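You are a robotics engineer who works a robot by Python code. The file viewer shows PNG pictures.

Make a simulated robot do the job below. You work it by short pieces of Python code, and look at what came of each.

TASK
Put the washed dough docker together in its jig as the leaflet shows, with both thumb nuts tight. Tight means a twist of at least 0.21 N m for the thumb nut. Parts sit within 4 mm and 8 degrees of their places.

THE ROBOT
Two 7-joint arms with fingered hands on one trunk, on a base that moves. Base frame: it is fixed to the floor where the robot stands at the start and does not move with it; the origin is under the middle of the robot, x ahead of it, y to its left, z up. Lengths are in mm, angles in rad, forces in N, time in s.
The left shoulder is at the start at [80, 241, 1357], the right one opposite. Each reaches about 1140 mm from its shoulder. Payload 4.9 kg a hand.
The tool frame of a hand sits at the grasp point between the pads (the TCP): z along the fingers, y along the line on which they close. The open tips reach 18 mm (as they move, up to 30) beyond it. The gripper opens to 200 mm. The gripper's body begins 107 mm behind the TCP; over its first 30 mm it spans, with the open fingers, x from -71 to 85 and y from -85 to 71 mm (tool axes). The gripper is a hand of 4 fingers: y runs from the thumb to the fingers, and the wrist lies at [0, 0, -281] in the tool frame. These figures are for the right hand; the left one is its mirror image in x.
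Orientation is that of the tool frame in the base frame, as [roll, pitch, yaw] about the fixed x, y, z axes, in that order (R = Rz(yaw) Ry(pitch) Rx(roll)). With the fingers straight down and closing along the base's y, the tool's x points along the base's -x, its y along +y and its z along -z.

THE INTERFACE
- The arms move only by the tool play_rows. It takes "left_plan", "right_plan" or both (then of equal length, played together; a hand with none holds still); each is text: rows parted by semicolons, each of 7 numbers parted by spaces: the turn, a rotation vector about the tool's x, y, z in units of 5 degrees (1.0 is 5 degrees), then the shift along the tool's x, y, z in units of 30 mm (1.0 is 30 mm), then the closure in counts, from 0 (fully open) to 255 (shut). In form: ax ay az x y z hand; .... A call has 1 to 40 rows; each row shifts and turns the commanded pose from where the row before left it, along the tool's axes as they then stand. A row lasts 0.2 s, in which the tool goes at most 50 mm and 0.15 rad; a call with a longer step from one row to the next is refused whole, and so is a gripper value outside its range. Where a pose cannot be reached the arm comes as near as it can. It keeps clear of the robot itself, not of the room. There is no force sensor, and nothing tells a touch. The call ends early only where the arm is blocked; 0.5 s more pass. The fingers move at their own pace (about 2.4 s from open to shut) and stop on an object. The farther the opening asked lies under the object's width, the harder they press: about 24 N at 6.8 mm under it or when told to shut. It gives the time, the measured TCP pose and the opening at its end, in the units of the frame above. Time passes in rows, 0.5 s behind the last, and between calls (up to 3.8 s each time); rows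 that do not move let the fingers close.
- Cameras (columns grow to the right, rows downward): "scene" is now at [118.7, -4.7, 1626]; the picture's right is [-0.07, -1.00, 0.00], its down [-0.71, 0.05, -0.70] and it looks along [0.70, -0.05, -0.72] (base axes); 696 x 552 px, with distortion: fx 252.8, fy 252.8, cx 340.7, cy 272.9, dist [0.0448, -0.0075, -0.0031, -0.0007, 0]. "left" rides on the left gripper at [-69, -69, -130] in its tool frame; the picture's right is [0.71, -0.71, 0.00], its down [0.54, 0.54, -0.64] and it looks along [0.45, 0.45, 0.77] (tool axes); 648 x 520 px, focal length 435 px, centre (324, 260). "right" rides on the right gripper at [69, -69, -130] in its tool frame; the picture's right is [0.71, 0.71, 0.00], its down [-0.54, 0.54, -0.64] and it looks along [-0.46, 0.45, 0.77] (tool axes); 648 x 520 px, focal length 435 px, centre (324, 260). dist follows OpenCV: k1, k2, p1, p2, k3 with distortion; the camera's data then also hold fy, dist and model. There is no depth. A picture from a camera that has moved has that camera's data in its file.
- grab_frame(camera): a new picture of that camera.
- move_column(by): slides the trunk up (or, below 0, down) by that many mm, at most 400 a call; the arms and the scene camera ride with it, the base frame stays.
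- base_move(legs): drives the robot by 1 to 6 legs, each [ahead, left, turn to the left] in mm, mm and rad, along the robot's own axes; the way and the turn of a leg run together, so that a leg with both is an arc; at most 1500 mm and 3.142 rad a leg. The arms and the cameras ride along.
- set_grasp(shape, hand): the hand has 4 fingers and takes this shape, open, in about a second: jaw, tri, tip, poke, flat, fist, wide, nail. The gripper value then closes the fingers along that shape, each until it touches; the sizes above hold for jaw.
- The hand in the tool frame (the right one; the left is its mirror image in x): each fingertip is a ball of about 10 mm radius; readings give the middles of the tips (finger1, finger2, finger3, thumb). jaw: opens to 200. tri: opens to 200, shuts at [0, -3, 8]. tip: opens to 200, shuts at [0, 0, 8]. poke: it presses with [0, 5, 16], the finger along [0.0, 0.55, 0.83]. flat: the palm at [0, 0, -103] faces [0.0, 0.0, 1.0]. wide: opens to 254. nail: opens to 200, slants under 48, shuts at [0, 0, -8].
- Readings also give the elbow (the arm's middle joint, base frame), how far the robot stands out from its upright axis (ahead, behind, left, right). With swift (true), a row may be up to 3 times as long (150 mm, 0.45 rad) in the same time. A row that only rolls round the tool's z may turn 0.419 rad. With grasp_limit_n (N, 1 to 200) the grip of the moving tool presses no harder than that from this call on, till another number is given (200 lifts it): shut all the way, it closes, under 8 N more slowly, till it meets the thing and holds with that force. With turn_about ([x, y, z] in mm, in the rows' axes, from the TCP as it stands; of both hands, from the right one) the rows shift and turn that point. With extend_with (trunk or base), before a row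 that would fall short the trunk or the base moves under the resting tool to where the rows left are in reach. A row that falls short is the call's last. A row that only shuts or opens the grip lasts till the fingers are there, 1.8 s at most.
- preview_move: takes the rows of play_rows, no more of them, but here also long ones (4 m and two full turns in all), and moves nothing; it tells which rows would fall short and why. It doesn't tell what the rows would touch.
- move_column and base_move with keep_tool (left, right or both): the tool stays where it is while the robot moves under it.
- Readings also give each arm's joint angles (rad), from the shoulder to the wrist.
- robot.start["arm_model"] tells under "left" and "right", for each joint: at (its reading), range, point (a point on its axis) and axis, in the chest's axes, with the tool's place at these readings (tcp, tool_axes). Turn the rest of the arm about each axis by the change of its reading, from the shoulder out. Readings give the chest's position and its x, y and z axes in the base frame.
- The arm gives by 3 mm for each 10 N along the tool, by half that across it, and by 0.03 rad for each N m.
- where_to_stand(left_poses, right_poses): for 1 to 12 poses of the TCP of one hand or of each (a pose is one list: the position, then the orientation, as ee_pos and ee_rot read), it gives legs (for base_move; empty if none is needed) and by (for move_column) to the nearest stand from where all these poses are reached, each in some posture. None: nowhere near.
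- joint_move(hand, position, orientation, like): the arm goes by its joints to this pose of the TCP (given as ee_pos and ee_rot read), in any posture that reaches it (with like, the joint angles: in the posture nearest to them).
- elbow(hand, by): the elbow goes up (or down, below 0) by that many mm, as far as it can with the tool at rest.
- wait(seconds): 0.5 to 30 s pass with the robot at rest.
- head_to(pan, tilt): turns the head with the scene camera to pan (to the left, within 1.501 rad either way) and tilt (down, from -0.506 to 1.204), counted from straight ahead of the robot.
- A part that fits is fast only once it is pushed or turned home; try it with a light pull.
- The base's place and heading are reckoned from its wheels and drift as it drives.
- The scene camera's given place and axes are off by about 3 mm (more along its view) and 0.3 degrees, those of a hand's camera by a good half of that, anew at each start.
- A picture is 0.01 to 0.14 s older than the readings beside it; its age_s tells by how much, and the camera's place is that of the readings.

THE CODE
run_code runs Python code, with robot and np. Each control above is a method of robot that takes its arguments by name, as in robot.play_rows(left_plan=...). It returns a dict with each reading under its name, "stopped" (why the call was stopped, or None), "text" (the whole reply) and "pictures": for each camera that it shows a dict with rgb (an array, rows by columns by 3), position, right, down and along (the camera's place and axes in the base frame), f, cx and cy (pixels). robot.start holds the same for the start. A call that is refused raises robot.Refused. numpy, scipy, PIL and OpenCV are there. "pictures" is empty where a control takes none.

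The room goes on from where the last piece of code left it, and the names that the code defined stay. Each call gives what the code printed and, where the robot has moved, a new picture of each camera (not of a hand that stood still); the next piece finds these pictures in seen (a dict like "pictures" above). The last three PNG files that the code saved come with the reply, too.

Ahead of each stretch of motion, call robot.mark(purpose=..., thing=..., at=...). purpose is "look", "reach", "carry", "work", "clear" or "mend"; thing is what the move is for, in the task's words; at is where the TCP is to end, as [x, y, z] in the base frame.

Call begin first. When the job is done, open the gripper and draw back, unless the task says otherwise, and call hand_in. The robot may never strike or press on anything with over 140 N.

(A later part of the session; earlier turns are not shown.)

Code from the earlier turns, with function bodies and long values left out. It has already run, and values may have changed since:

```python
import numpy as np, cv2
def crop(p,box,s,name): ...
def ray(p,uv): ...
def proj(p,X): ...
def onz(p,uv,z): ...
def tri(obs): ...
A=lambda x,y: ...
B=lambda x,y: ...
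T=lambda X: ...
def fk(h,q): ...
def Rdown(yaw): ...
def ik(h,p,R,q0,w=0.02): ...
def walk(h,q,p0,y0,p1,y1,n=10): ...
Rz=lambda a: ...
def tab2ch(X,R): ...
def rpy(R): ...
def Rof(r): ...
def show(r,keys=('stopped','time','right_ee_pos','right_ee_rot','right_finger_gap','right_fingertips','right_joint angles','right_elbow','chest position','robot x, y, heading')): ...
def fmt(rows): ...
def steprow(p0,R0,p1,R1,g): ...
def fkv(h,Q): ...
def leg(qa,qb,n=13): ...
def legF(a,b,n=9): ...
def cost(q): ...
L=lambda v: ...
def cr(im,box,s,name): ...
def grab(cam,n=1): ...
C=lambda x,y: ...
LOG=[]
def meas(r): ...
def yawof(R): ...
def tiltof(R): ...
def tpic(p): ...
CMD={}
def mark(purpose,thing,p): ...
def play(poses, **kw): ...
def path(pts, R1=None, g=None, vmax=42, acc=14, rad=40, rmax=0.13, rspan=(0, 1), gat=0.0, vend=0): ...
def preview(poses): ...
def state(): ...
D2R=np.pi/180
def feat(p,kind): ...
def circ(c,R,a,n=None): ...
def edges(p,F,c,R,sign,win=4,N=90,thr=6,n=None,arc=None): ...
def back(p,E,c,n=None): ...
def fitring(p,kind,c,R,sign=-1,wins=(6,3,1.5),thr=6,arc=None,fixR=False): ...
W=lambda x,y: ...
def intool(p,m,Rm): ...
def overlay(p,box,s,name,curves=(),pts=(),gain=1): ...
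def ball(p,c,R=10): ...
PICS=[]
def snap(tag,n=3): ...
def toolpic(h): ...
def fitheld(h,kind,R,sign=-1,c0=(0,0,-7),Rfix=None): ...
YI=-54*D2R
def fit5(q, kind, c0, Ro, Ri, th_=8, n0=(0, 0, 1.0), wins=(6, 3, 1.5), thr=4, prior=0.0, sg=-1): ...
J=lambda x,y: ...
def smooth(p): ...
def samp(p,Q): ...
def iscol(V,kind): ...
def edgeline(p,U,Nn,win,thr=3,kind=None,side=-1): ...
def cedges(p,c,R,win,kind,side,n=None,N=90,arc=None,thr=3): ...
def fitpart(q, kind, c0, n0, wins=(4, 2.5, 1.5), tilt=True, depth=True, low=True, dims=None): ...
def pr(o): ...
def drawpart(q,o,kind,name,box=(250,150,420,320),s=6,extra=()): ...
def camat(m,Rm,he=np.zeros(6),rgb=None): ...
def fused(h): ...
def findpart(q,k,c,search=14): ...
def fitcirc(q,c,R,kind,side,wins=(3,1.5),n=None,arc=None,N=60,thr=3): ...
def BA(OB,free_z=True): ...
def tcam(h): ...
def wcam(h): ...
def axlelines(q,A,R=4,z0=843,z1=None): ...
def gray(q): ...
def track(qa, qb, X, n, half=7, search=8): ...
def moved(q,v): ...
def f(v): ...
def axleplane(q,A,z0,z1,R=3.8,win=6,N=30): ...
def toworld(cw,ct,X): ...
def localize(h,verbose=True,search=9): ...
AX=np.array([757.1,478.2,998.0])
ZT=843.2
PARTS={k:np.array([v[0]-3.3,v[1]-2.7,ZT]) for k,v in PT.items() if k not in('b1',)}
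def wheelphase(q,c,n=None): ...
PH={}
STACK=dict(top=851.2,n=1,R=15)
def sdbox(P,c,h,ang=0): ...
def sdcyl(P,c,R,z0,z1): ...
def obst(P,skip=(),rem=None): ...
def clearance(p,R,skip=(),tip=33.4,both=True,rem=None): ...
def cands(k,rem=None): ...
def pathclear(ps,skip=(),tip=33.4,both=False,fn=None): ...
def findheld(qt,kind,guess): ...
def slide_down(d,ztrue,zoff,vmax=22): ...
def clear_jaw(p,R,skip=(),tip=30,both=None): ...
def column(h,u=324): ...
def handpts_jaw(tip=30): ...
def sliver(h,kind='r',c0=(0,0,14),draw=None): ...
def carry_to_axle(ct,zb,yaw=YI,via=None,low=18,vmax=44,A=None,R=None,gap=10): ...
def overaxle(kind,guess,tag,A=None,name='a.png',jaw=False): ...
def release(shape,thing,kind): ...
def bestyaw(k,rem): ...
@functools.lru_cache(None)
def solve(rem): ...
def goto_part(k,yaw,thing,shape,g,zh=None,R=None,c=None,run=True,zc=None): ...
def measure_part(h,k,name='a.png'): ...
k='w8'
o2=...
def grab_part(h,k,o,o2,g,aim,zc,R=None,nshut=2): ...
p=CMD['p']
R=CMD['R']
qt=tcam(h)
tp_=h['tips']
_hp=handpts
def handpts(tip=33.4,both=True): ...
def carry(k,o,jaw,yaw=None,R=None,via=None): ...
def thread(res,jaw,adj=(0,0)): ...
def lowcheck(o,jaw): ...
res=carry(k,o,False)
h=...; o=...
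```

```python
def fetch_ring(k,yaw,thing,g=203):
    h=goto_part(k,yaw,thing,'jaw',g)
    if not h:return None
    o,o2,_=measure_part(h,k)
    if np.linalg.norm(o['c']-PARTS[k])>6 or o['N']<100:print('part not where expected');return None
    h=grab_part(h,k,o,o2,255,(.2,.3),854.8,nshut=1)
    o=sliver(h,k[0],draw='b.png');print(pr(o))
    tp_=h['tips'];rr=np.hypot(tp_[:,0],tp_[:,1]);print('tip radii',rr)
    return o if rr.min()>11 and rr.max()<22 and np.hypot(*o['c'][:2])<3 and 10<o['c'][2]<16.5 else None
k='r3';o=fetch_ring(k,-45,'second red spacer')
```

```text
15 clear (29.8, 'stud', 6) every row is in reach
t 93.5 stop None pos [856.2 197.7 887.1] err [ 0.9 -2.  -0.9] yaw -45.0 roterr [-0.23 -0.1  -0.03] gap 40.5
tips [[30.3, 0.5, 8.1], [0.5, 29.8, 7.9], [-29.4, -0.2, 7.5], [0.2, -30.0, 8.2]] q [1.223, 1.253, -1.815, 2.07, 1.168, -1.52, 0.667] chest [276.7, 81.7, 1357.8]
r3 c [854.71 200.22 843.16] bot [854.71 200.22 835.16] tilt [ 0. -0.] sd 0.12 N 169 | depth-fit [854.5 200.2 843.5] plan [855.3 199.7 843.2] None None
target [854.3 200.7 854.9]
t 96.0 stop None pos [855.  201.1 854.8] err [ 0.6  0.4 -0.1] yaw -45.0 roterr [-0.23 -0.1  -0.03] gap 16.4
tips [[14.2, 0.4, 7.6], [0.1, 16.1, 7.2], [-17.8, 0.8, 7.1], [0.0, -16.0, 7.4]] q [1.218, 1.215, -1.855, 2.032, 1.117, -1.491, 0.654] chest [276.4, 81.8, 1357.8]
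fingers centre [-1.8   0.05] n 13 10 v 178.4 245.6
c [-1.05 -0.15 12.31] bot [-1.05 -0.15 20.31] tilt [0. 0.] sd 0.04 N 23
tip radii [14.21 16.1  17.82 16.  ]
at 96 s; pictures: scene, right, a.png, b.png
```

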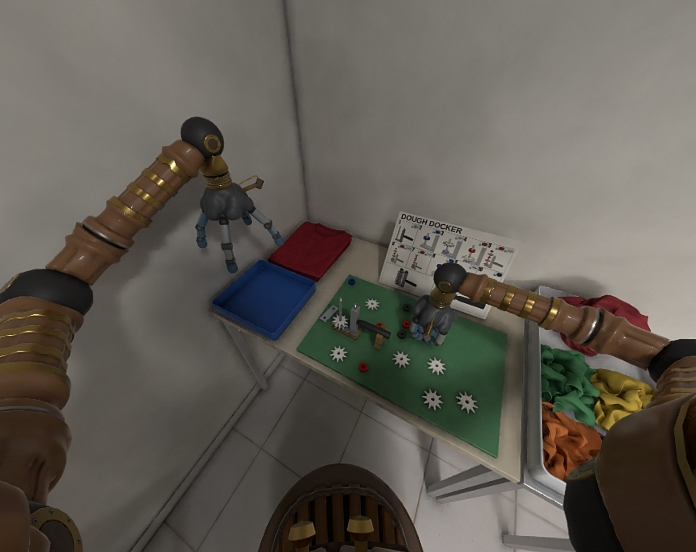

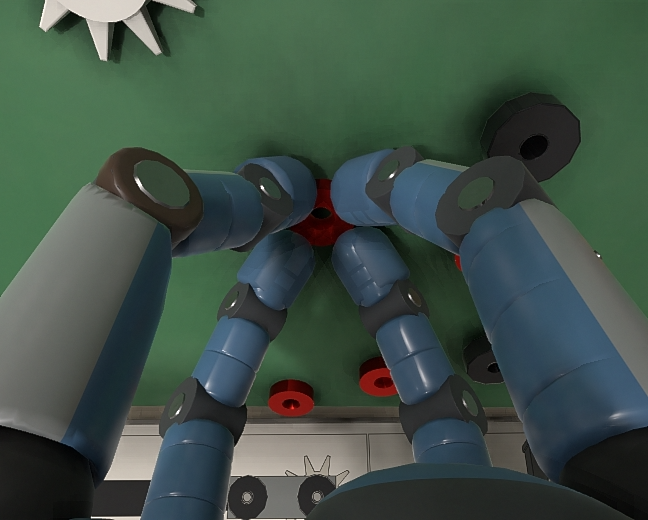

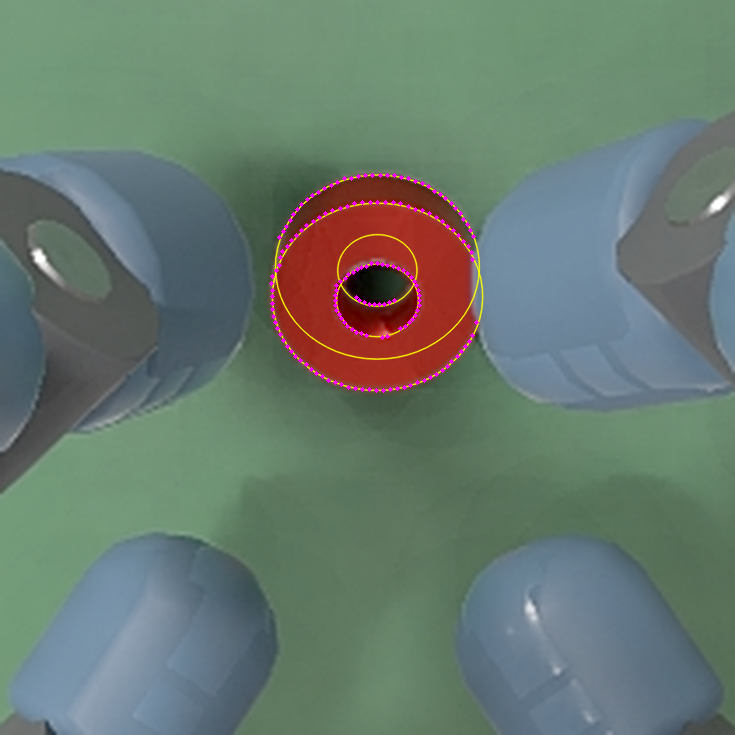

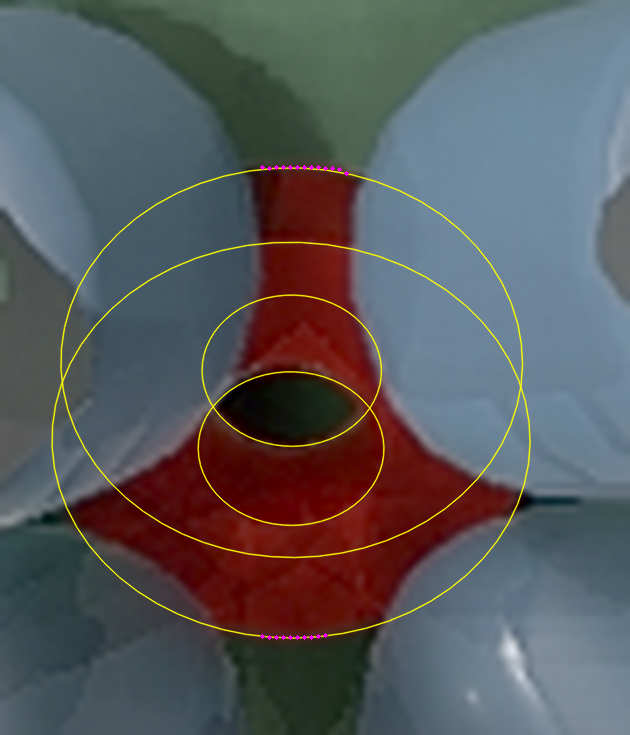

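```python
def carry(k,o,jaw,yaw=None,R=None,via=None,pre=(4,11,19),A=None,gap=10):
    PARTS.pop(k,None)
    yaw=yaw if yaw is not None else (-45*D2R if jaw else YI)
    p0,R0=CMD['p'].copy(),CMD['R'];first=[(p0+[0,0,z],R0,CMD['g']) for z in pre]
    if first:CMD['p']=first[-1][0]
    ps=carry_to_axle(o['c'],o['bot'][2],yaw=yaw,low=22 if jaw else 18,R=R,via=via,A=A,gap=gap)
    cl=pathclear(ps,skip=('axle',),tip=16 if jaw else 27,fn=clear_jaw if jaw else clearance,both=True)
    CMD['p']=p0;ps=first+ps;txt=preview(ps).split('\n')[0]
    print(len(ps),cl,txt)
    if not txt.startswith('every') or cl[0]<3:return None
    r=play(ps)
    if r['stopped']:return None
    return overaxle(k[0],o['c'],'axle '+k,jaw=jaw)
def ring_adj(res):
    # meet half way between the rim fit and the middle of the four tips
    h,o,cw,bot,mid=res;tp_=h['tips'];cf=np.array([(tp_[0,0]+tp_[2,0])/2+.5,(tp_[1,1]+tp_[3,1])/2+.1,0])
    a=-(CMD['R']@((cf-o['c'])*[1,1,0]))[:2]*.35;print('adj',a);return a
mark('carry','second red spacer',(757,478,925))
res=carry(k,o,True)
if res and thread(res,True,ring_adj(res)):
    lowcheck(res[1],True)
```

```text
15 (25.5, 'stud', array([ 771.,  434., 1042.])) every row is in reach
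t 100.1 stop None pos [ 756.9  479.1 1028.7] err [ 1.   0.9 -1.9] yaw -45.2 roterr [-0.1   0.02 -0.21] gap 16.4
fingers centre [-1.2  0.8] n 12 7 v 175.0 242.4
loc [-0.19  2.06 -1.54] [ 0.07 -0.11  0.07] inl (12, 5) of 14 med 0.07
c [-0.65 -0.27 14.09] bot [-0.65 -0.27 22.09] tilt [0. 0.] sd 0.06 N 19
true-cmd [ 0.7  2.6 -2. ] axle-bot [ 0.16 -1.89 -8.52] axle-mid [  0.17  -1.89 -12.52]
adj [-0.3  -0.28]
t 102.4 stop None pos [755.2 476.4 925.1] err [-0.5  0.5 -0.4] yaw -45.2 roterr [-0.06 -0.02 -0.21] gap 16.4
tips [[14.2, 0.9, 7.6], [0.0, 15.9, 6.1], [-15.6, -0.1, 6.3], [0.0, -13.1, 6.3]] q [0.55, 1.265, -1.656, 1.848, 1.248, -1.574, 1.08] chest [277.1, 84.1, 1357.0]
at 102 s; pictures: scene, right, a.png, b.png
```

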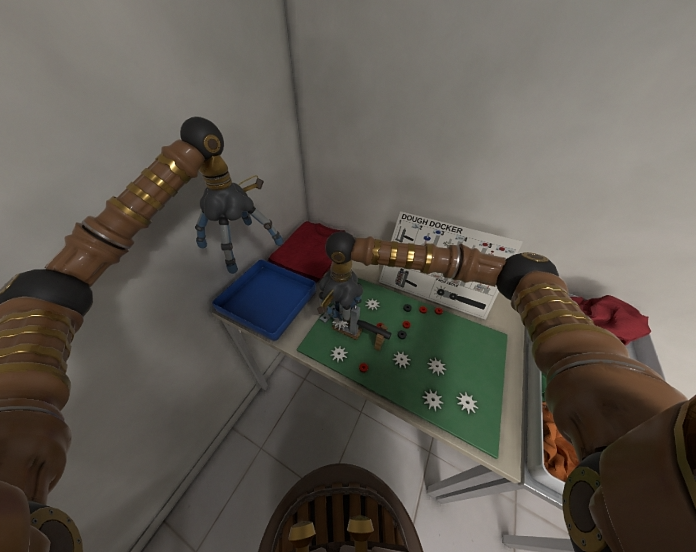

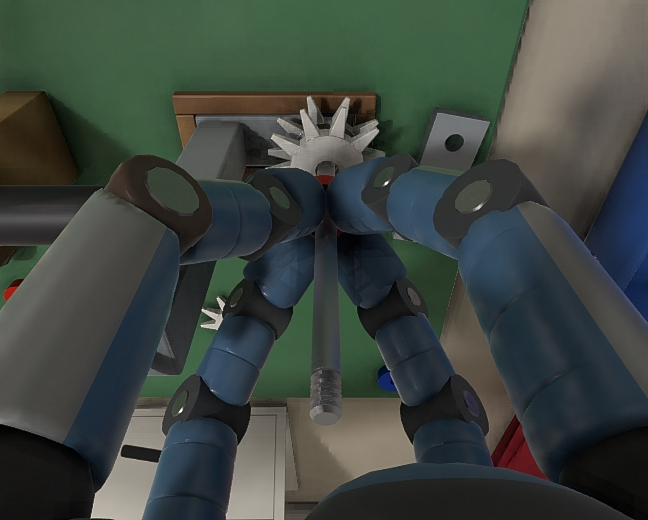

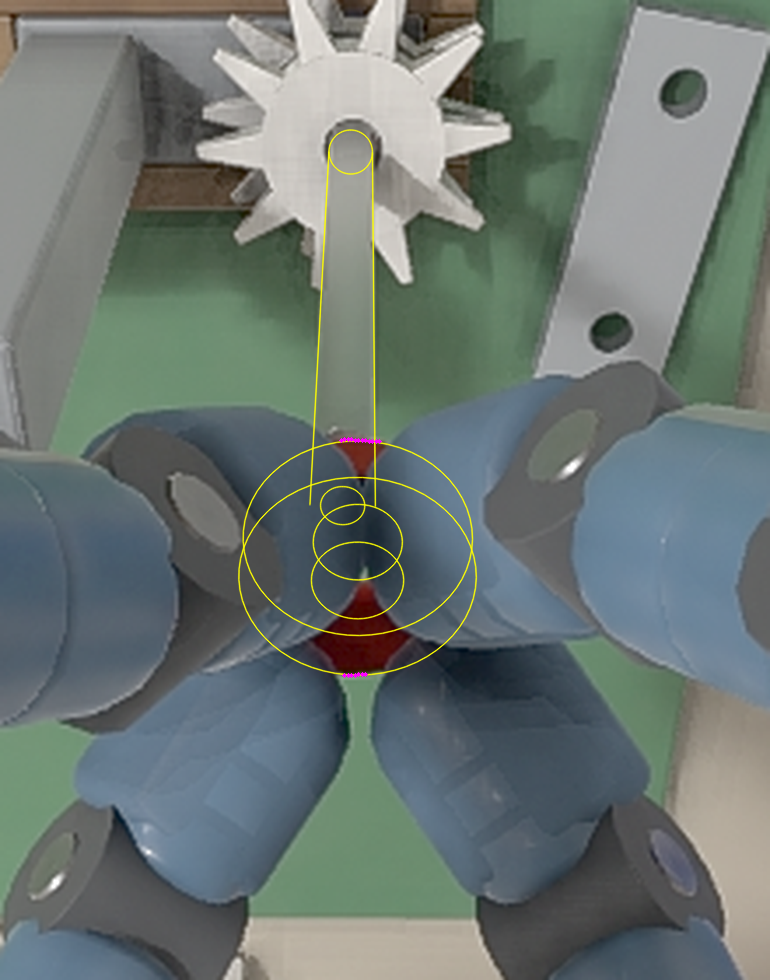

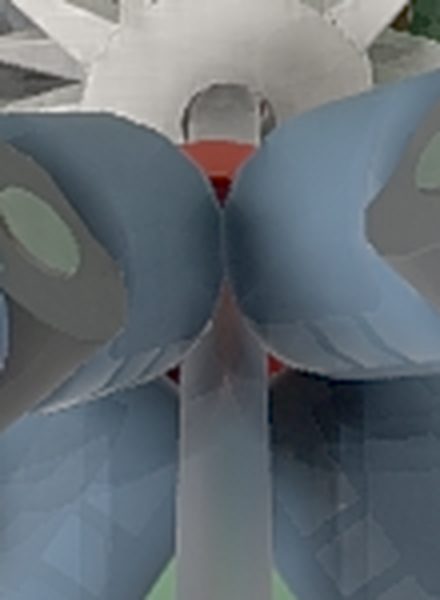

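```python
h,cw,o=release('nail','second red spacer','r')
for k in [k for k in PARTS if k[0]=='w']:print(k,cands(k))
def fetch_wheel(k,yaw,thing):
    h=goto_part(k,yaw,thing,'nail',196)
    if not h:return None
    o,o2,ph=measure_part(h,k);tp_=h['tips']
    dphi=(ph[0]+18-90-yaw+18)%36-18
    if np.linalg.norm(o['c']-PARTS[k])>6 or o['N']<90 or abs(dphi)>2.5 or max(tp_[1,2],tp_[3,2])>-5.5:print('not as expected',dphi);return None
    h=grab_part(h,k,o,o2,220,(.7,.5),835.2)
    qt=tcam(h);o=findheld(qt,'w',(.7,.8,-6.3));print(pr(o));drawpart(qt,o,'w','b.png',box=(200,130,450,360),s=3)
    tp_=h['tips'];w=tp_[1,1]-tp_[3,1]
    return o if 51<w<60 and np.hypot(*o['c'][:2])<4 and -9<o['c'][2]<-4.5 else None
k='w3';best=max(cands(k),key=lambda c:min(c[1],10)-abs(c[0]+54)*.02);print(best)
if abs(o['c'][2]-STACK['top'])<4 and best[1]>6:o=fetch_wheel(k,best[0],'third wheel')
```

```text
rel t 103.3 None
loc [-0.46  0.34 -1.81] [ 0.02 -0.12  0.03] inl (15, 5) of 17 med 0.18
seat expected 883.0 c [757.71 478.21 881.48] bot [757.71 478.21 873.48] tilt [ 0. -0.] sd 0.13 N 149 
w1 [(-127.7, -16.2, 'w3'), (-91.7, -2.7, 'bin'), (-55.7, -12.3, 'w2'), (-19.7, 24.8, 'w3'), (16.3, 5.2, 'w2')]
w2 [(-114.7, -16.2, 'w4'), (-78.7, -7.6, 'w1'), (-42.7, 7.0, 'w1'), (-6.7, -11.1, 'w3'), (29.3, 4.5, 'w1')]
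w3 [(-120.2, -16.2, 'w1'), (-84.2, -16.2, 'w4'), (-48.2, 10.6, 'w4'), (-12.2, -1.2, 'w2'), (23.8, -5.2, 'w2')]
w4 [(-135.9, -6.4, 'w2'), (-99.9, -25.7, 'handle'), (-63.9, -16.2, 'w3'), (-27.9, -17.2, 'handle'), (8.1, -12.2, 'r4')]
w5 [(-123.6, -4.0, 'plate'), (-87.6, -8.6, 'post'), (-51.6, -21.3, 'cradle'), (-15.6, -20.0, 'handle'), (20.4, -33.3, 'stack')]
w6 [(-120.1, -14.3, 'b2'), (-84.1, 4.4, 'k2'), (-48.1, -7.7, 'plate'), (-12.1, -15.0, 'wood'), (23.9, 6.3, 'cradle')]
(-48.2, 10.6, 'w4')
15 clear (38.6, 'stud', 0) every row is in reach
t 107.7 stop None pos [766.9 138.5 872.7] err [-2.2  0.3  0.7] yaw -48.4 roterr [-0.24 -0.17 -0.16] gap 47.9
tips [[142.4, -0.2, -10.1], [-0.2, 33.5, -8.6], [-143.6, -0.1, -11.8], [-0.1, -33.3, -8.0]] q [1.422, 1.243, -1.965, 2.309, 1.059, -1.52, 0.796] chest [275.9, 82.0, 1355.1]
w3 c [769.34 138.64 843.16] bot [769.34 138.64 835.16] tilt [0. 0.] sd 0.13 N 134 | depth-fit [769.2 138.6 843.5] plan [769.1 138.2 843.2] (np.float64(24.719001870532413), np.float64(0.5868399359788918)) 23.831122436598974
target [770.  137.9 835.3]
t 110.1 stop None pos [770.3 137.7 834.3] err [ 0.4 -0.2 -1. ] yaw -48.4 roterr [-0.24 -0.17 -0.16] gap 35.3
tips [[141.1, 0.2, -9.2], [0.1, 29.5, -8.3], [-140.8, 0.5, -7.7], [0.1, -27.6, -6.9]] q [1.424, 1.213, -2.033, 2.251, 0.997, -1.468, 0.773] chest [274.5, 81.0, 1357.5]
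c [ 0.6   0.92 -7.31] bot [0.61 0.95 0.69] tilt [0.  0.2] sd 0.12 N 138
at 110 s; pictures: scene, right, c.png, a.png, b.png
```

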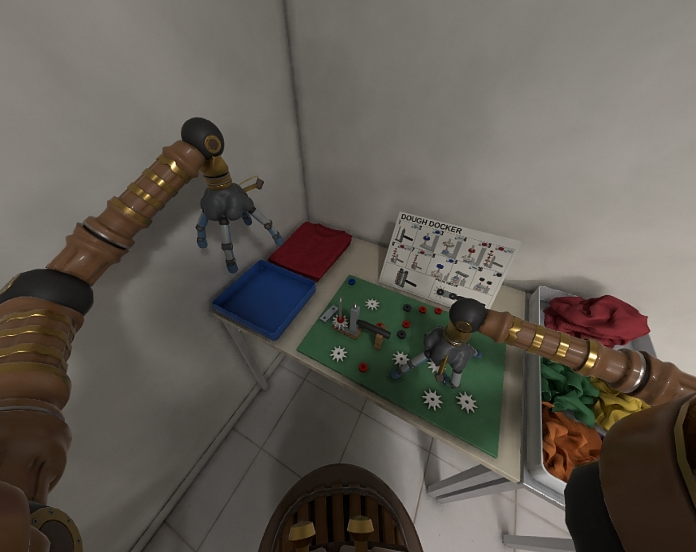

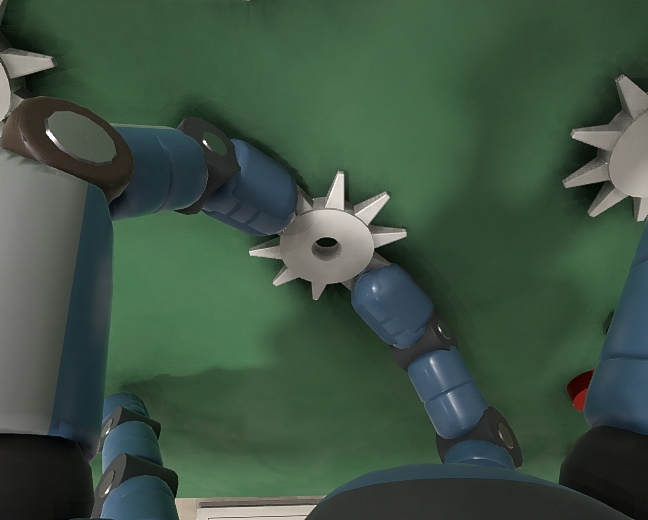

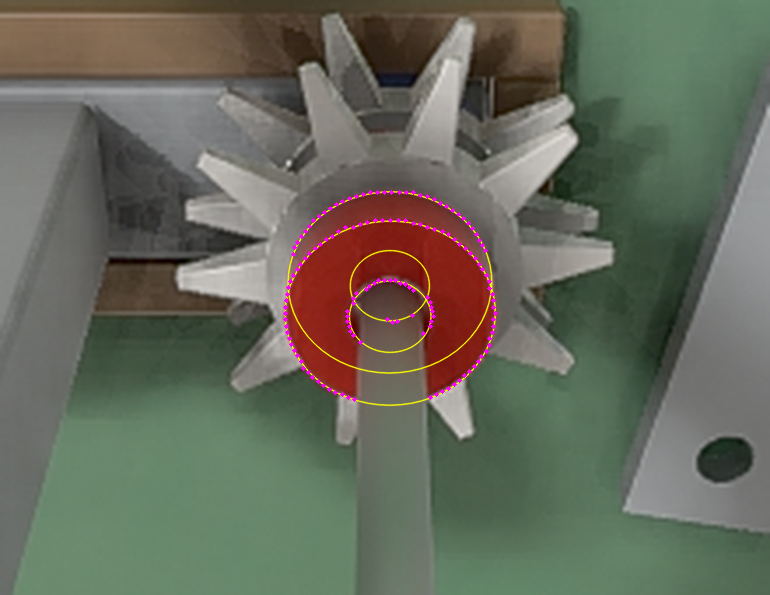

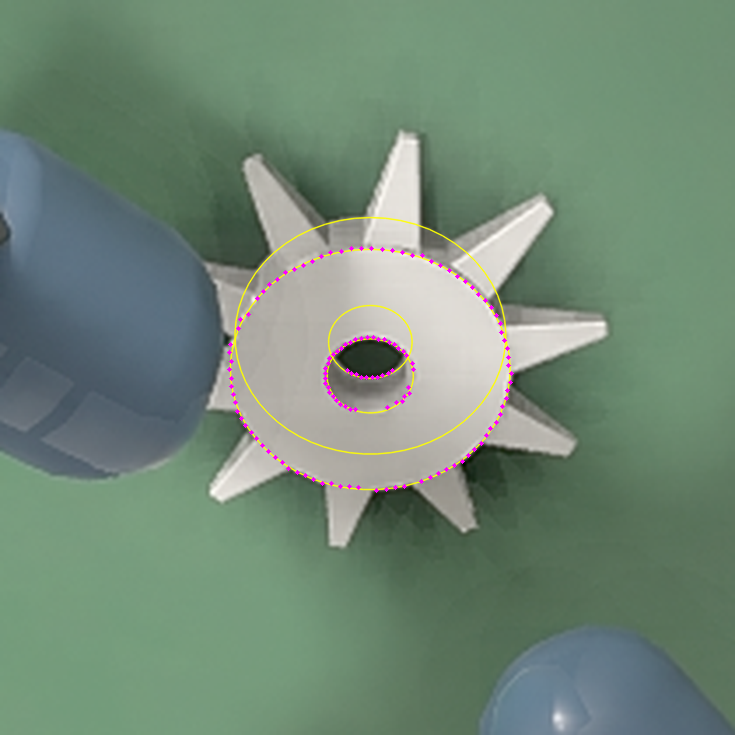

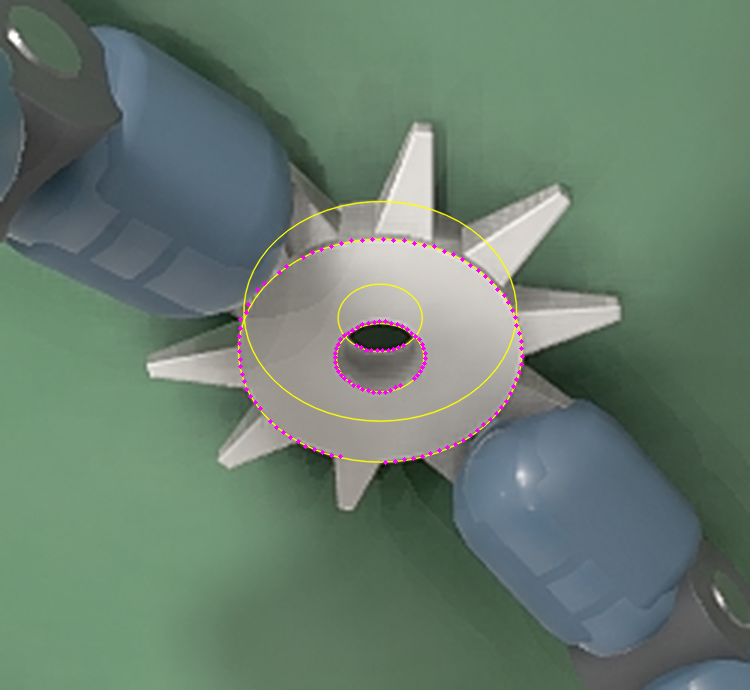

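```python
OFF=np.array([.3,1.5,-2.0])
def place_wheel(k,o,thing,nxt='jaw'):
    mark('carry',thing,(757,478,max(925,STACK['top']+9)))
    res=carry(k,o,False)
    if res and thread(res,False) and lowcheck(res[1],False):
        h,cw,o=release(nxt,thing,'w');return abs(o['c'][2]-STACK['top'])<4
    return False
def place_ring(k,o,thing,nxt='nail'):
    mark('carry',thing,(757,478,max(925,STACK['top']+26)))
    res=carry(k,o,True)
    if res and thread(res,True,ring_adj(res)):
        h=snap('low');cw=localize(h);u=proj(cw,AX).astype(int);qt=tcam(h)
        red=iscol(smooth(qt)[172:186,316:332],k[0]).mean();print('ring still in the fingers %.2f'%red)
        overlay(h,(270,140,380,290),3,'b.png',gain=1.8)
        if red<.15:return False
        h,cw,o=release(nxt,thing,k[0]);return abs(o['c'][2]-STACK['top'])<4
    return False
ok=place_wheel('w3',o,'third wheel');print(ok)
```

```text
17 (15.1, 'w4', array([770., 138., 857.])) every row is in reach
t 114.5 stop None pos [ 757.8  476.5 1010.8] err [1.4 0.9 0.1] yaw -54.2 roterr [-0.23  0.02 -0.2 ] gap 34.4
loc [-0.05  1.69 -0.82] [ 0.05 -0.09  0.06] inl (27, 6) of 28 med 0.08
c [ 0.31  1.9  -6.6 ] bot [0.26 1.85 1.4 ] tilt [-0.4 -0.4] sd 0.14 N 136
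true-cmd [ 0.7  2.2 -0.6] axle-bot [ -1.37  -0.93 -10.67] axle-mid [ -1.37  -0.97 -14.67]
t 116.7 stop None pos [755.6 474.8 923.6] err [ 0.6  0.1 -1.9] yaw -54.1 roterr [-0.21  0.1  -0.09] gap 34.4
tips [[121.1, 0.1, 4.3], [0.6, 30.4, -7.6], [-130.7, -0.4, -1.1], [0.0, -25.8, -8.8]] q [0.552, 1.292, -1.677, 1.848, 1.272, -1.548, 1.243] chest [277.0, 83.4, 1357.6]
low c [ 0.9   1.89 -7.15] bot [0.93 1.73 0.85] tilt [ 0.2 -1.1] sd 0.15 N 114
rel t 117.6 None
loc [ 0.28 -0.81 -1.72] [ 0.03 -0.17  0.04] inl (14, 6) of 14 med 0.13
seat expected 891.0 c [756.84 477.62 890.24] bot [756.84 477.62 882.24] tilt [-0.  0.] sd 0.15 N 103 phase 9.0
True
at 118 s; pictures: scene, right, a.png, c.png
```

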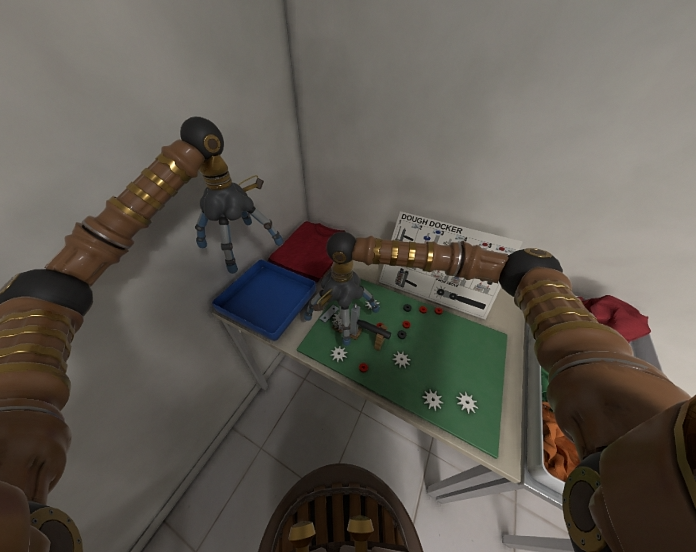

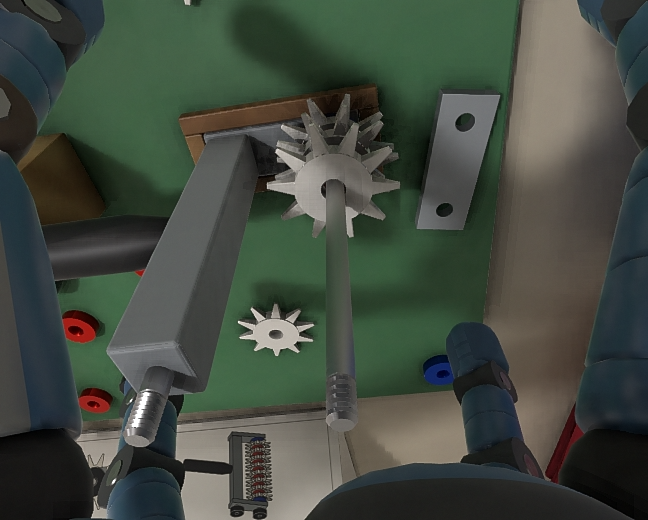

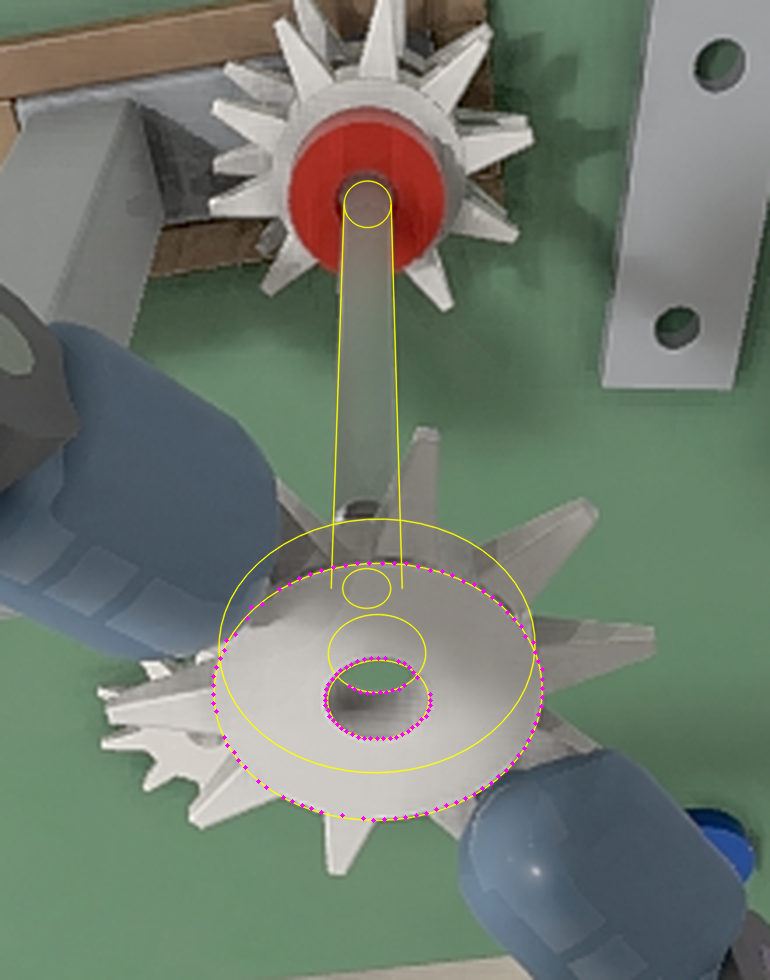

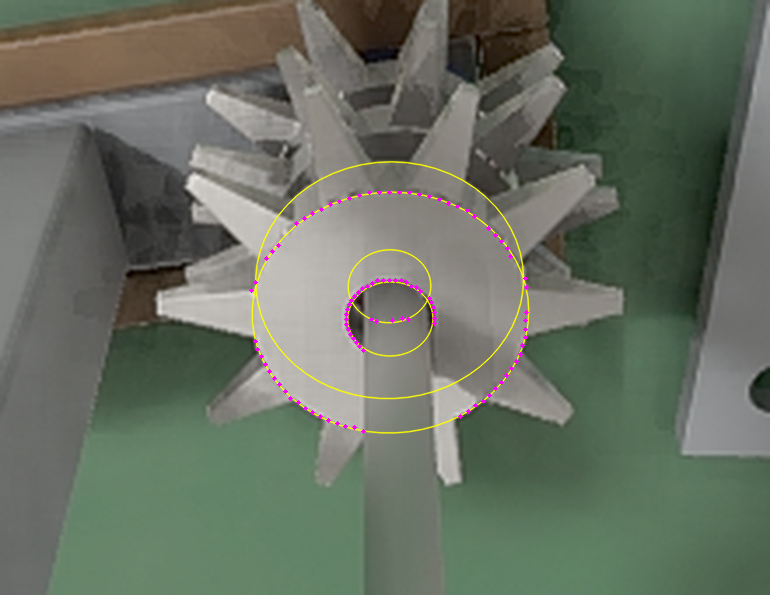

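```python
hrel=PICS[-1];cw=localize(hrel);tc=toworld(cw,tcam(hrel),(0,0,0));off=tc-CMD['p'];print(off)
print([wheelphase(cw,np.array([756.9,477.8,z]))for z in(890.2,891)])
R45=Rdown(-45*D2R);tg=np.array([756.9,477.8,906.7])-R45@np.array([.3,.3,0])-off*[1,1,.7]
print(tg,[clear_jaw(np.array([757,478,906.5]),Rdown(y*D2R),('axle',),t) for y in(-45,-38.5) for t in(24,31,42)])
mark('mend','third wheel',tg)
p=CMD['p']
r=play([(p+(tg-p)*[.5,.5,.05],Rdown(-49.5*D2R),168),(p+(tg-p)*[1,1,.2],R45,168)]+[(p+(tg-p)*[1,1,s],R45,168) for s in(.35,.5,.65,.8,.92,1)]);state()
h=snap('nudge0');cw=localize(h);print(toworld(cw,tcam(h),(0,0,0)),wheelphase(cw,np.array([756.9,477.8,890.5])))
overlay(h,(180,90,470,460),2.6,'a.png',gain=1.4)
```

```text
loc [ 0.28 -0.81 -1.72] [ 0.03 -0.17  0.04] inl (14, 6) of 14 med 0.13
[ 1.37 -1.13 -2.22]
[(np.float64(8.987769937724249), np.float64(0.5592200522513828)), (np.float64(8.949254187186447), np.float64(0.5262327436843863))]
[755.53 478.5  908.26] [(8.7, 'post'), (9.2, 'post'), (10.3, 'post'), (4.2, 'post'), (4.8, 'post'), (5.6, 'post')]
t 119.7 stop None pos [756.7 477.7 905.7] err [ 1.2 -0.8 -2.6] yaw -45.1 roterr [-0.18 -0.23 -0.09] gap 75.3
tips [[45.8, 0.3, 8.4], [0.0, 44.6, 8.9], [-46.1, -0.6, 7.6], [0.0, -51.4, 9.4]] q [0.539, 1.281, -1.703, 1.826, 1.248, -1.522, 1.084] chest [276.9, 83.0, 1357.6]
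loc [-0.07  1.4  -0.7 ] [-0.    0.01  0.11] inl (2, 1) of 5 med 0.98
[755.97 479.6  906.6 ] (np.float64(9.219980054332654), np.float64(0.5276842491695475))
at 120 s; pictures: scene, right, a.png
```

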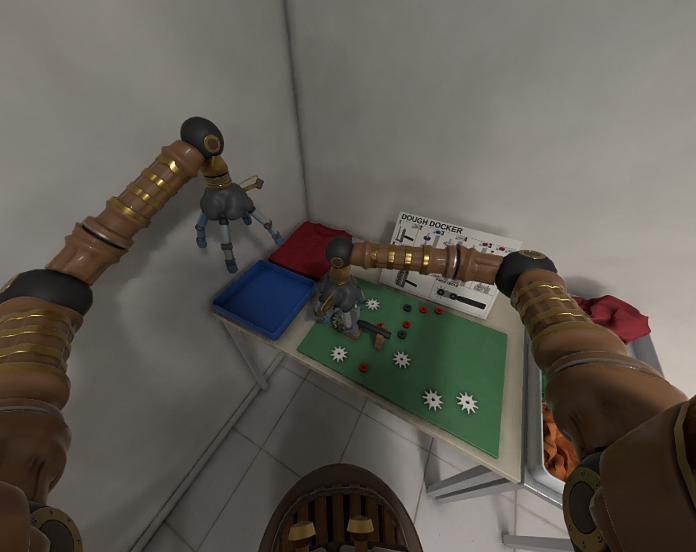

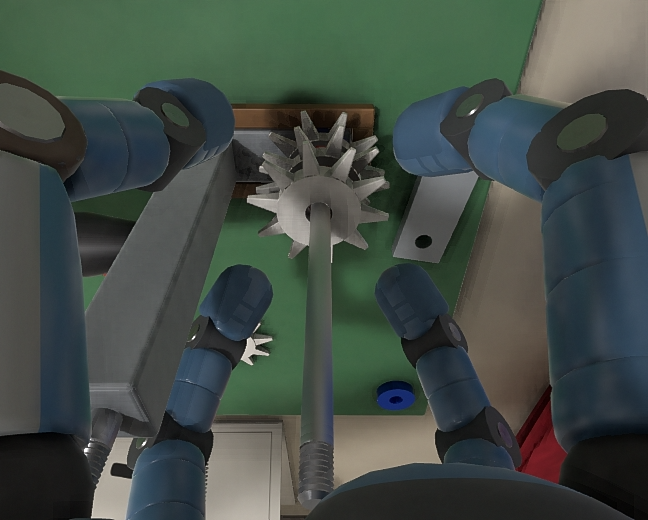

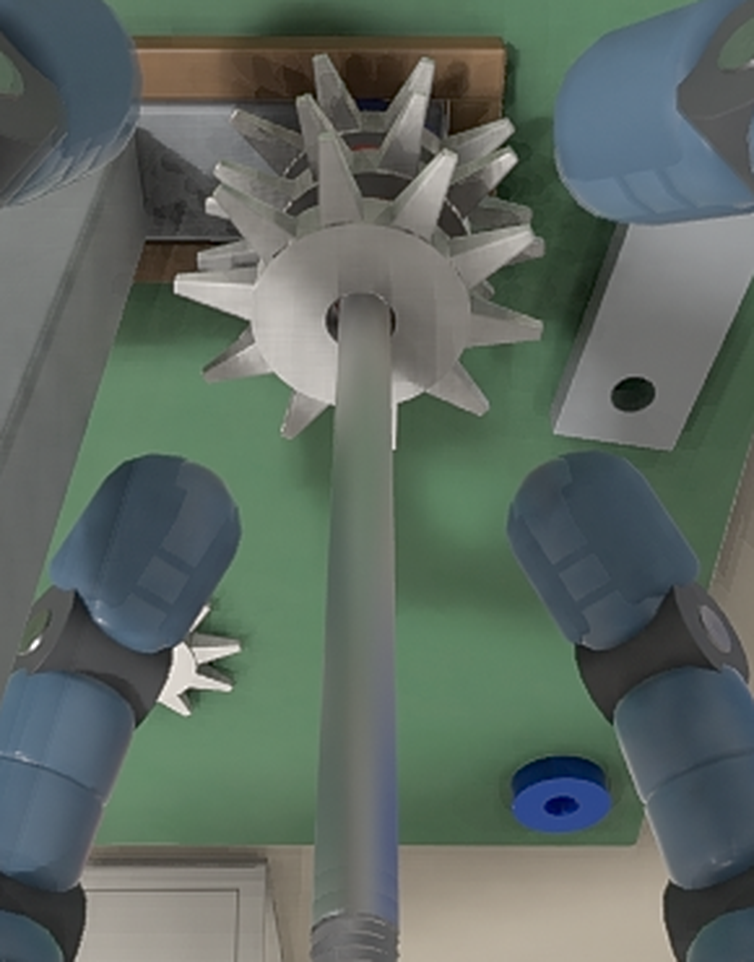

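```python
qt=tcam(h);o=findheld(qt,'w',(-1,-1.3,16));print(pr(o))
d=CMD['R']@((o['c']-[.4,.3,0])*[1,1,0]);p=CMD['p']+d*.9+[0,0,.6];print(d)
r=play([(p,R45,168),(p,R45,224),(p,R45,224)]+[(p,Rdown(y*D2R),224) for y in(-43,-40,-38)]+[(p,Rdown(-38*D2R),224)],grasp_limit_n=3);state()
h=snap('nudge1');print(wheelphase(wcam(h),np.array([756.9,477.8,890.5])));overlay(h,(180,90,470,460),2,'a.png',gain=1.4)
r=play([(p,CMD['R'],165)]);state()
h=snap('nudge2');q=wcam(h);o=findpart(q,'w',np.array([756.9,477.8,890.5]));print(pr(o),wheelphase(q,o['c']));overlay(h,(180,90,470,460),2.6,'b.png',gain=1.4)
```

```text
c [-1.66 -1.14 15.71] bot [-1.61 -1.17 23.71] tilt [ 0.4 -0.2] sd 0.13 N 111
[ 0.44 -2.48  0.  ]
t 122.5 stop None pos [755.9 476.1 907.4] err [-0.  -0.2 -1.5] yaw -38.4 roterr [-0.28 -0.21 -0.39] gap 24.2
tips [[21.6, 0.3, 7.5], [-0.2, 22.3, 7.8], [-21.5, -0.4, 8.0], [-0.3, -21.8, 8.0]] q [0.543, 1.3, -1.717, 1.831, 1.265, -1.506, 0.972] chest [276.9, 82.9, 1357.6]
(np.float64(9.267808670450226), np.float64(0.15124035157638976))
t 123.5 stop None pos [756.1 476.1 907.5] err [ 0.2 -0.2 -1.4] yaw -38.4 roterr [-0.29 -0.13 -0.45] gap 71.1
tips [[44.8, -0.4, 7.7], [0.4, 45.0, 7.4], [-44.7, 0.0, 7.7], [-0.2, -44.8, 7.7]] q [0.543, 1.3, -1.717, 1.831, 1.264, -1.506, 0.974] chest [276.9, 82.9, 1357.6]
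c [756.7  477.16 890.5 ] bot [756.7  477.16 882.5 ] tilt [ 0. -0.] sd 0.14 N 99 (np.float64(9.996022176412778), np.float64(0.5721617409765737))
at 124 s; pictures: scene, right, a.png, b.png
```

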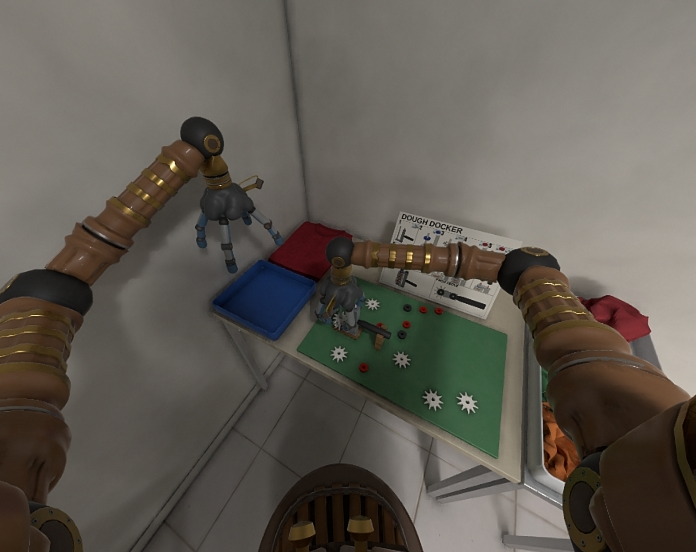

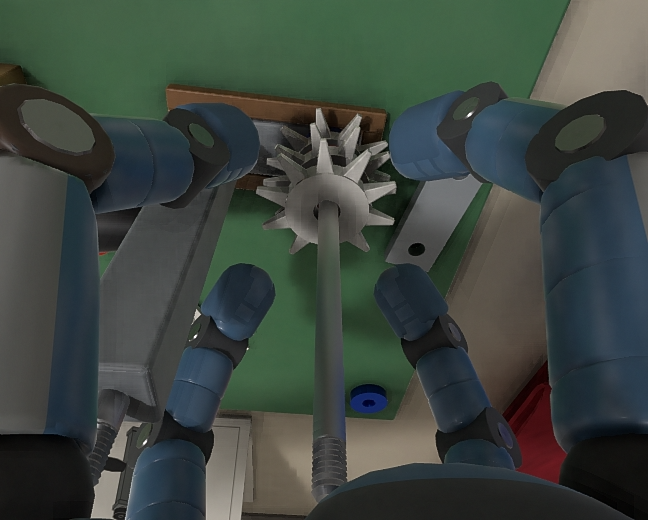

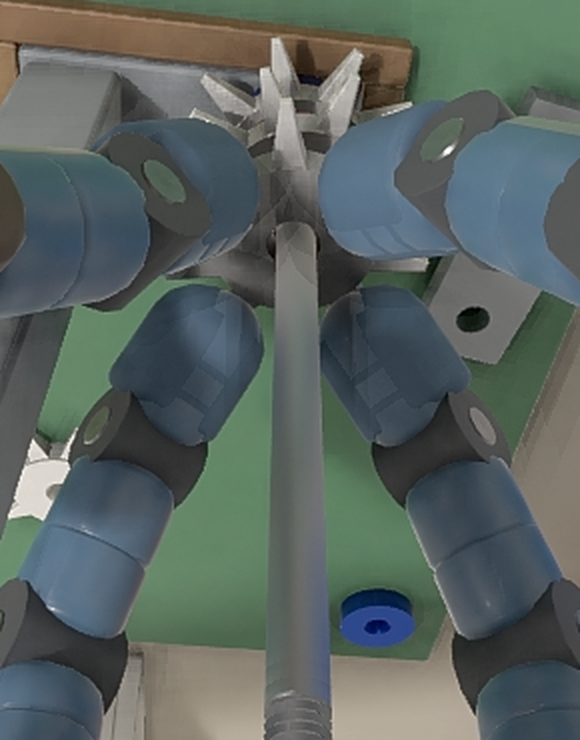

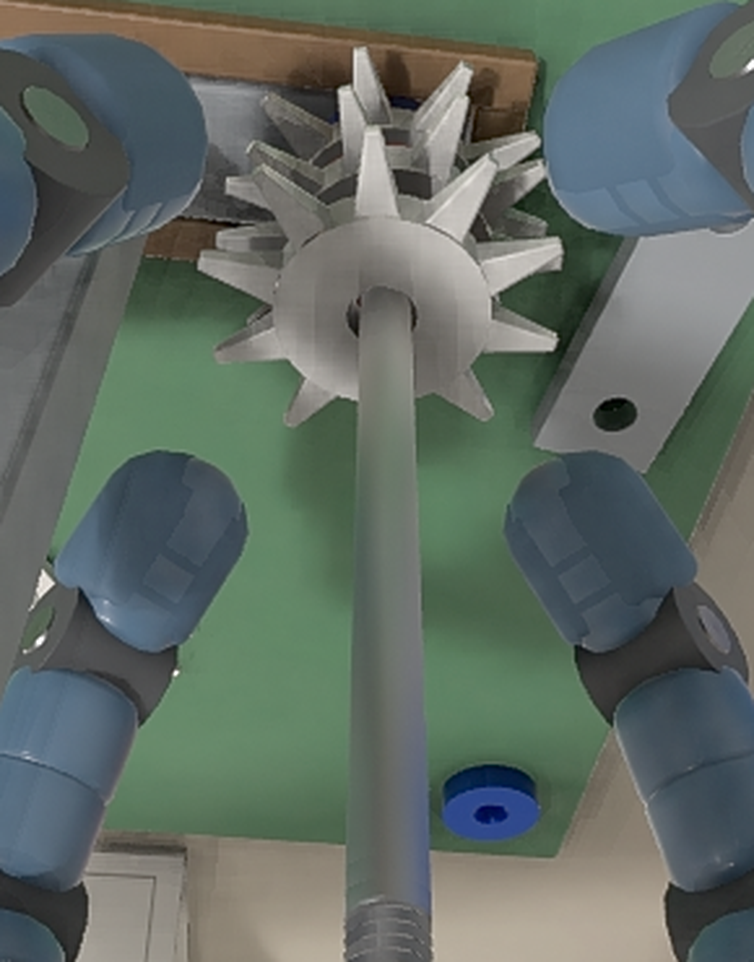

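```python
qt=tcam(h);o=findheld(qt,'w',(1,1,17));print(pr(o))
d=CMD['R']@((o['c']-[.4,.3,0])*[1,1,0]);p=CMD['p']+d*.6+[0,0,-2.3];print(d)
R0_=Rdown(-45*D2R)
r=play([(p+[0,0,1],Rdown(-42*D2R),165),(p,R0_,165),(p,R0_,242),(p,R0_,242)]+[(p,Rdown(y*D2R),242) for y in(-43,-40,-38)]+[(p,Rdown(-38*D2R),242)],grasp_limit_n=4);state()
r=play([(p,CMD['R'],185)]);state()
h=snap('nudge3');q=wcam(h);o=findpart(q,'w',np.array([756.9,477.8,890.5]));print(pr(o),wheelphase(q,o['c']));overlay(h,(180,90,470,460),2.6,'b.png',gain=1.4)
```

```text
c [ 0.85  0.98 16.7 ] bot [ 0.91  1.03 24.7 ] tilt [0.4 0.3] sd 0.15 N 107
[0.07 0.81 0.  ]
t 126.6 stop None pos [755.7 476.7 906.1] err [-0.3 -0.1 -0.5] yaw -38.0 roterr [-0.15  0.05  0.01] gap 15.5
tips [[19.5, 0.8, 7.7], [-0.7, 18.5, 7.8], [-18.8, 0.1, 8.1], [0.0, -16.1, 8.0]] q [0.541, 1.302, -1.721, 1.827, 1.271, -1.501, 0.962] chest [276.7, 82.7, 1356.1]
t 127.6 stop None pos [756.2 475.5 906.8] err [ 0.2 -1.3  0.2] yaw -38.0 roterr [-0.24  0.12  0.01] gap 54.9
tips [[37.5, 0.4, 9.2], [0.2, 37.0, 8.0], [-37.4, -0.2, 8.9], [0.1, -37.1, 7.5]] q [0.541, 1.302, -1.721, 1.826, 1.271, -1.501, 0.962] chest [276.8, 82.6, 1356.1]
c [756.73 477.68 890.5 ] bot [756.88 477.68 882.5 ] tilt [ 1.1 -0. ] sd 0.15 N 104 (np.float64(15.680010542838348), np.float64(0.4938254301370537))
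at 128 s; pictures: scene, right, b.png
```

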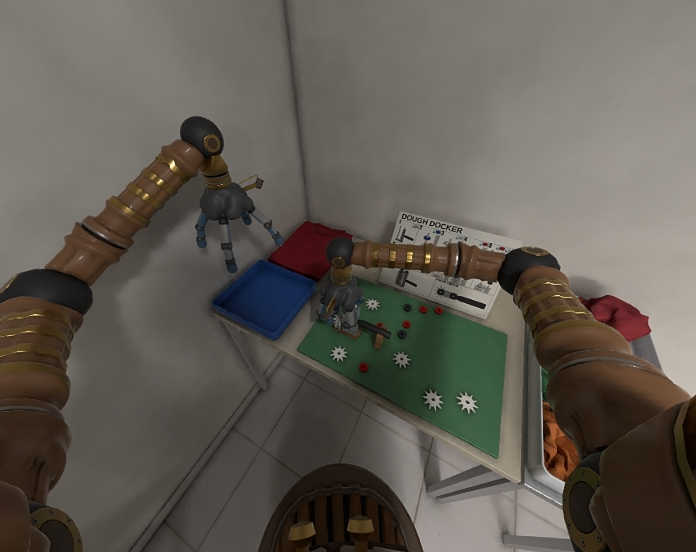

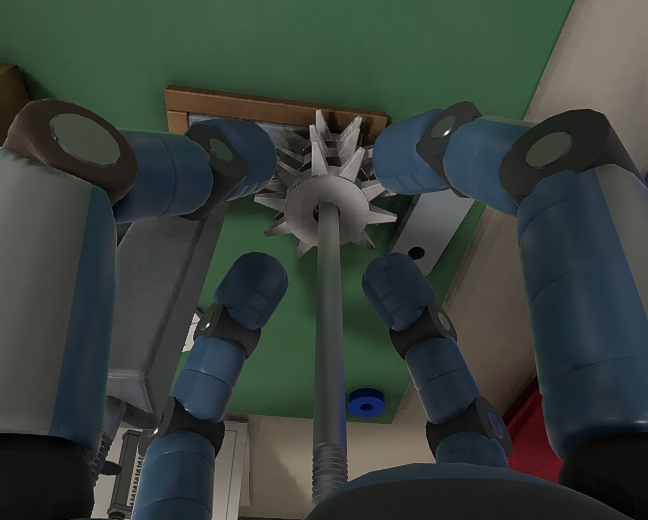

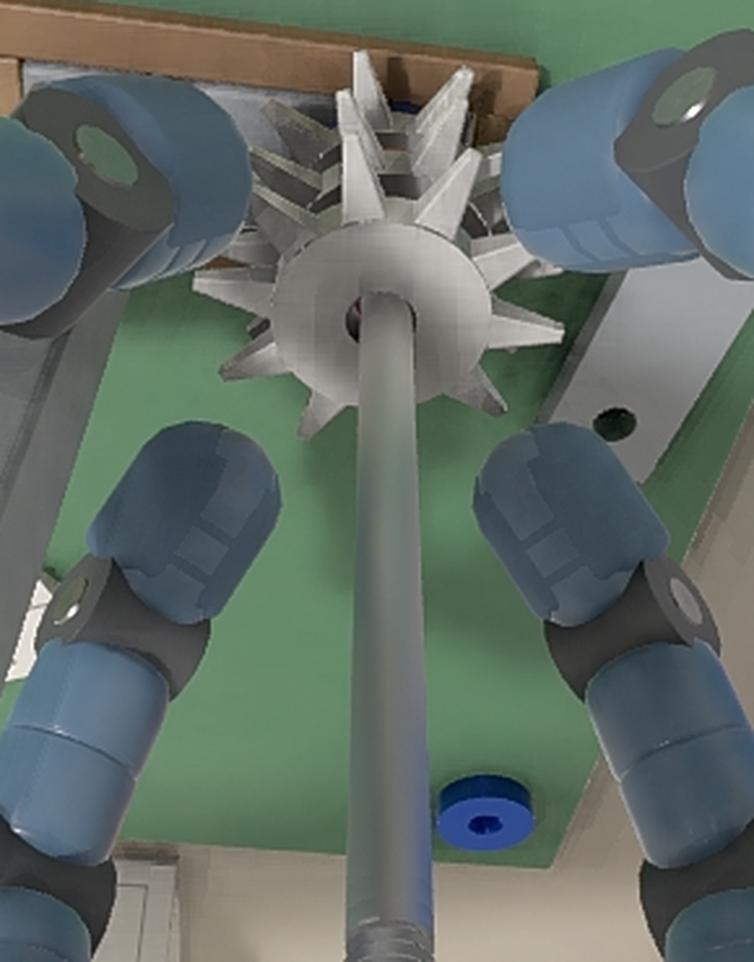

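```python
tipof=lambda g:10+100*(1-g/255)
def goto_part(k,yaw,thing,shape,g,zh=None,R=None,c=None,run=True,zc=None,rspan=None,minclear=3):
    c=PARTS[k] if c is None else c;p=CMD['p'];R=Rdown(yaw*D2R) if R is None else R
    zh=zh or (872 if shape=='nail' else 888);d=(c-p)*[1,1,0];Ld=np.linalg.norm(d);d/=Ld
    ztop=zc or 1048
    pts=[(p[0],p[1],ztop+8),np.r_[(p+d*min(150,Ld*.6))[:2],ztop-6]]
    if Ld>300: pts+=[np.r_[(c-d*25)[:2],zh+55]]
    else: pts+=[np.r_[c[:2],ztop-30]]
    pts+=[np.r_[c[:2],zh+28],np.r_[c[:2],zh]]
    Lup=ztop-p[2];frac=Lup/(Lup+Ld+ztop-zh)
    ps=path(pts,R,g=g,rad=32,rspan=rspan or (frac,.85),vmax=46,acc=13,gat=0 if shape=='nail' else frac*.9)
    fn=clearance if shape=='nail' else clear_jaw;best=(999,);tip=tipof(CMD['g']);pp0=p
    for i,(pp,RR,gg) in enumerate(ps):
        tip+=np.clip(tipof(gg)-tip,-8.3,8.3)
        for t in(.5,1):
            x=fn(pp0+(pp-pp0)*t,RR,(k,'stack','axle') if i<3 else (k,),tip,False)
            if x[0]<best[0]:best=x+(i,)
        pp0=pp
    txt=preview(ps).split('\n')[0];print(len(ps),'clear',best,txt)
    if not run or not txt.startswith('every') or best[0]<minclear: return None
    mark('reach',thing,(c[0],c[1],835 if shape=='nail' else 855))
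    r=play(ps);state();h=snap('hov '+k)
    return h
def fetch_ring(k,yaw,thing,g=203,**kw):
    h=goto_part(k,yaw,thing,'jaw',g,**kw)
    if not h:return None
    o,o2,_=measure_part(h,k)
    if np.linalg.norm(o['c']-PARTS[k])>6 or o['N']<100:print('part not where expected');return None
    h=grab_part(h,k,o,o2,255,(.2,.3),855,nshut=1)
    o=sliver(h,k[0],draw='b.png');print(pr(o))
    tp_=h['tips'];rr=np.hypot(tp_[:,0],tp_[:,1]);print('tip radii',rr)
    return o if rr.min()>11 and rr.max()<23 and np.hypot(*o['c'][:2])<3 and 10<o['c'][2]<16.5 else None
k='r4';o=fetch_ring(k,-45,'third red spacer',rspan=(0,.1))
```

```text
14 clear (5.9, 'post', 0) every row is in reach
t 131.6 stop None pos [873.7 270.2 885.6] err [ 0.5 -0.4 -2.4] yaw -45.1 roterr [-0.23 -0.1  -0.15] gap 40.6
tips [[29.6, -0.2, 7.5], [-0.1, 29.5, 8.3], [-28.8, 0.4, 8.6], [0.4, -29.8, 8.0]] q [1.038, 1.276, -1.784, 1.941, 1.213, -1.487, 0.721] chest [276.1, 81.7, 1357.5]
r4 c [871.96 270.75 843.16] bot [871.97 270.75 835.16] tilt [ 0. -0.] sd 0.10 N 171 | depth-fit [871.4 270.8 844.2] plan [873.2 270.7 843.2] None None
target [871.6 270.7 855.3]
t 134.1 stop None pos [872.3 270.4 856.4] err [ 0.7 -0.3  1.1] yaw -45.1 roterr [-0.14 -0.19 -0.15] gap 14.7
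tips [[14.8, 0.4, 7.4], [-0.1, 15.8, 6.6], [-16.3, -0.2, 6.8], [-0.3, -13.0, 6.8]] q [1.037, 1.237, -1.82, 1.909, 1.166, -1.457, 0.71] chest [275.8, 81.9, 1357.6]
fingers centre [-0.75  1.4 ] n 11 13 v 178.5 245.6
c [-0.43  0.44 12.25] bot [-0.43  0.44 20.25] tilt [0. 0.] sd 0.10 N 24
tip radii [14.81 15.8  16.3  13.  ]
at 134 s; pictures: scene, right, a.png, b.png
```

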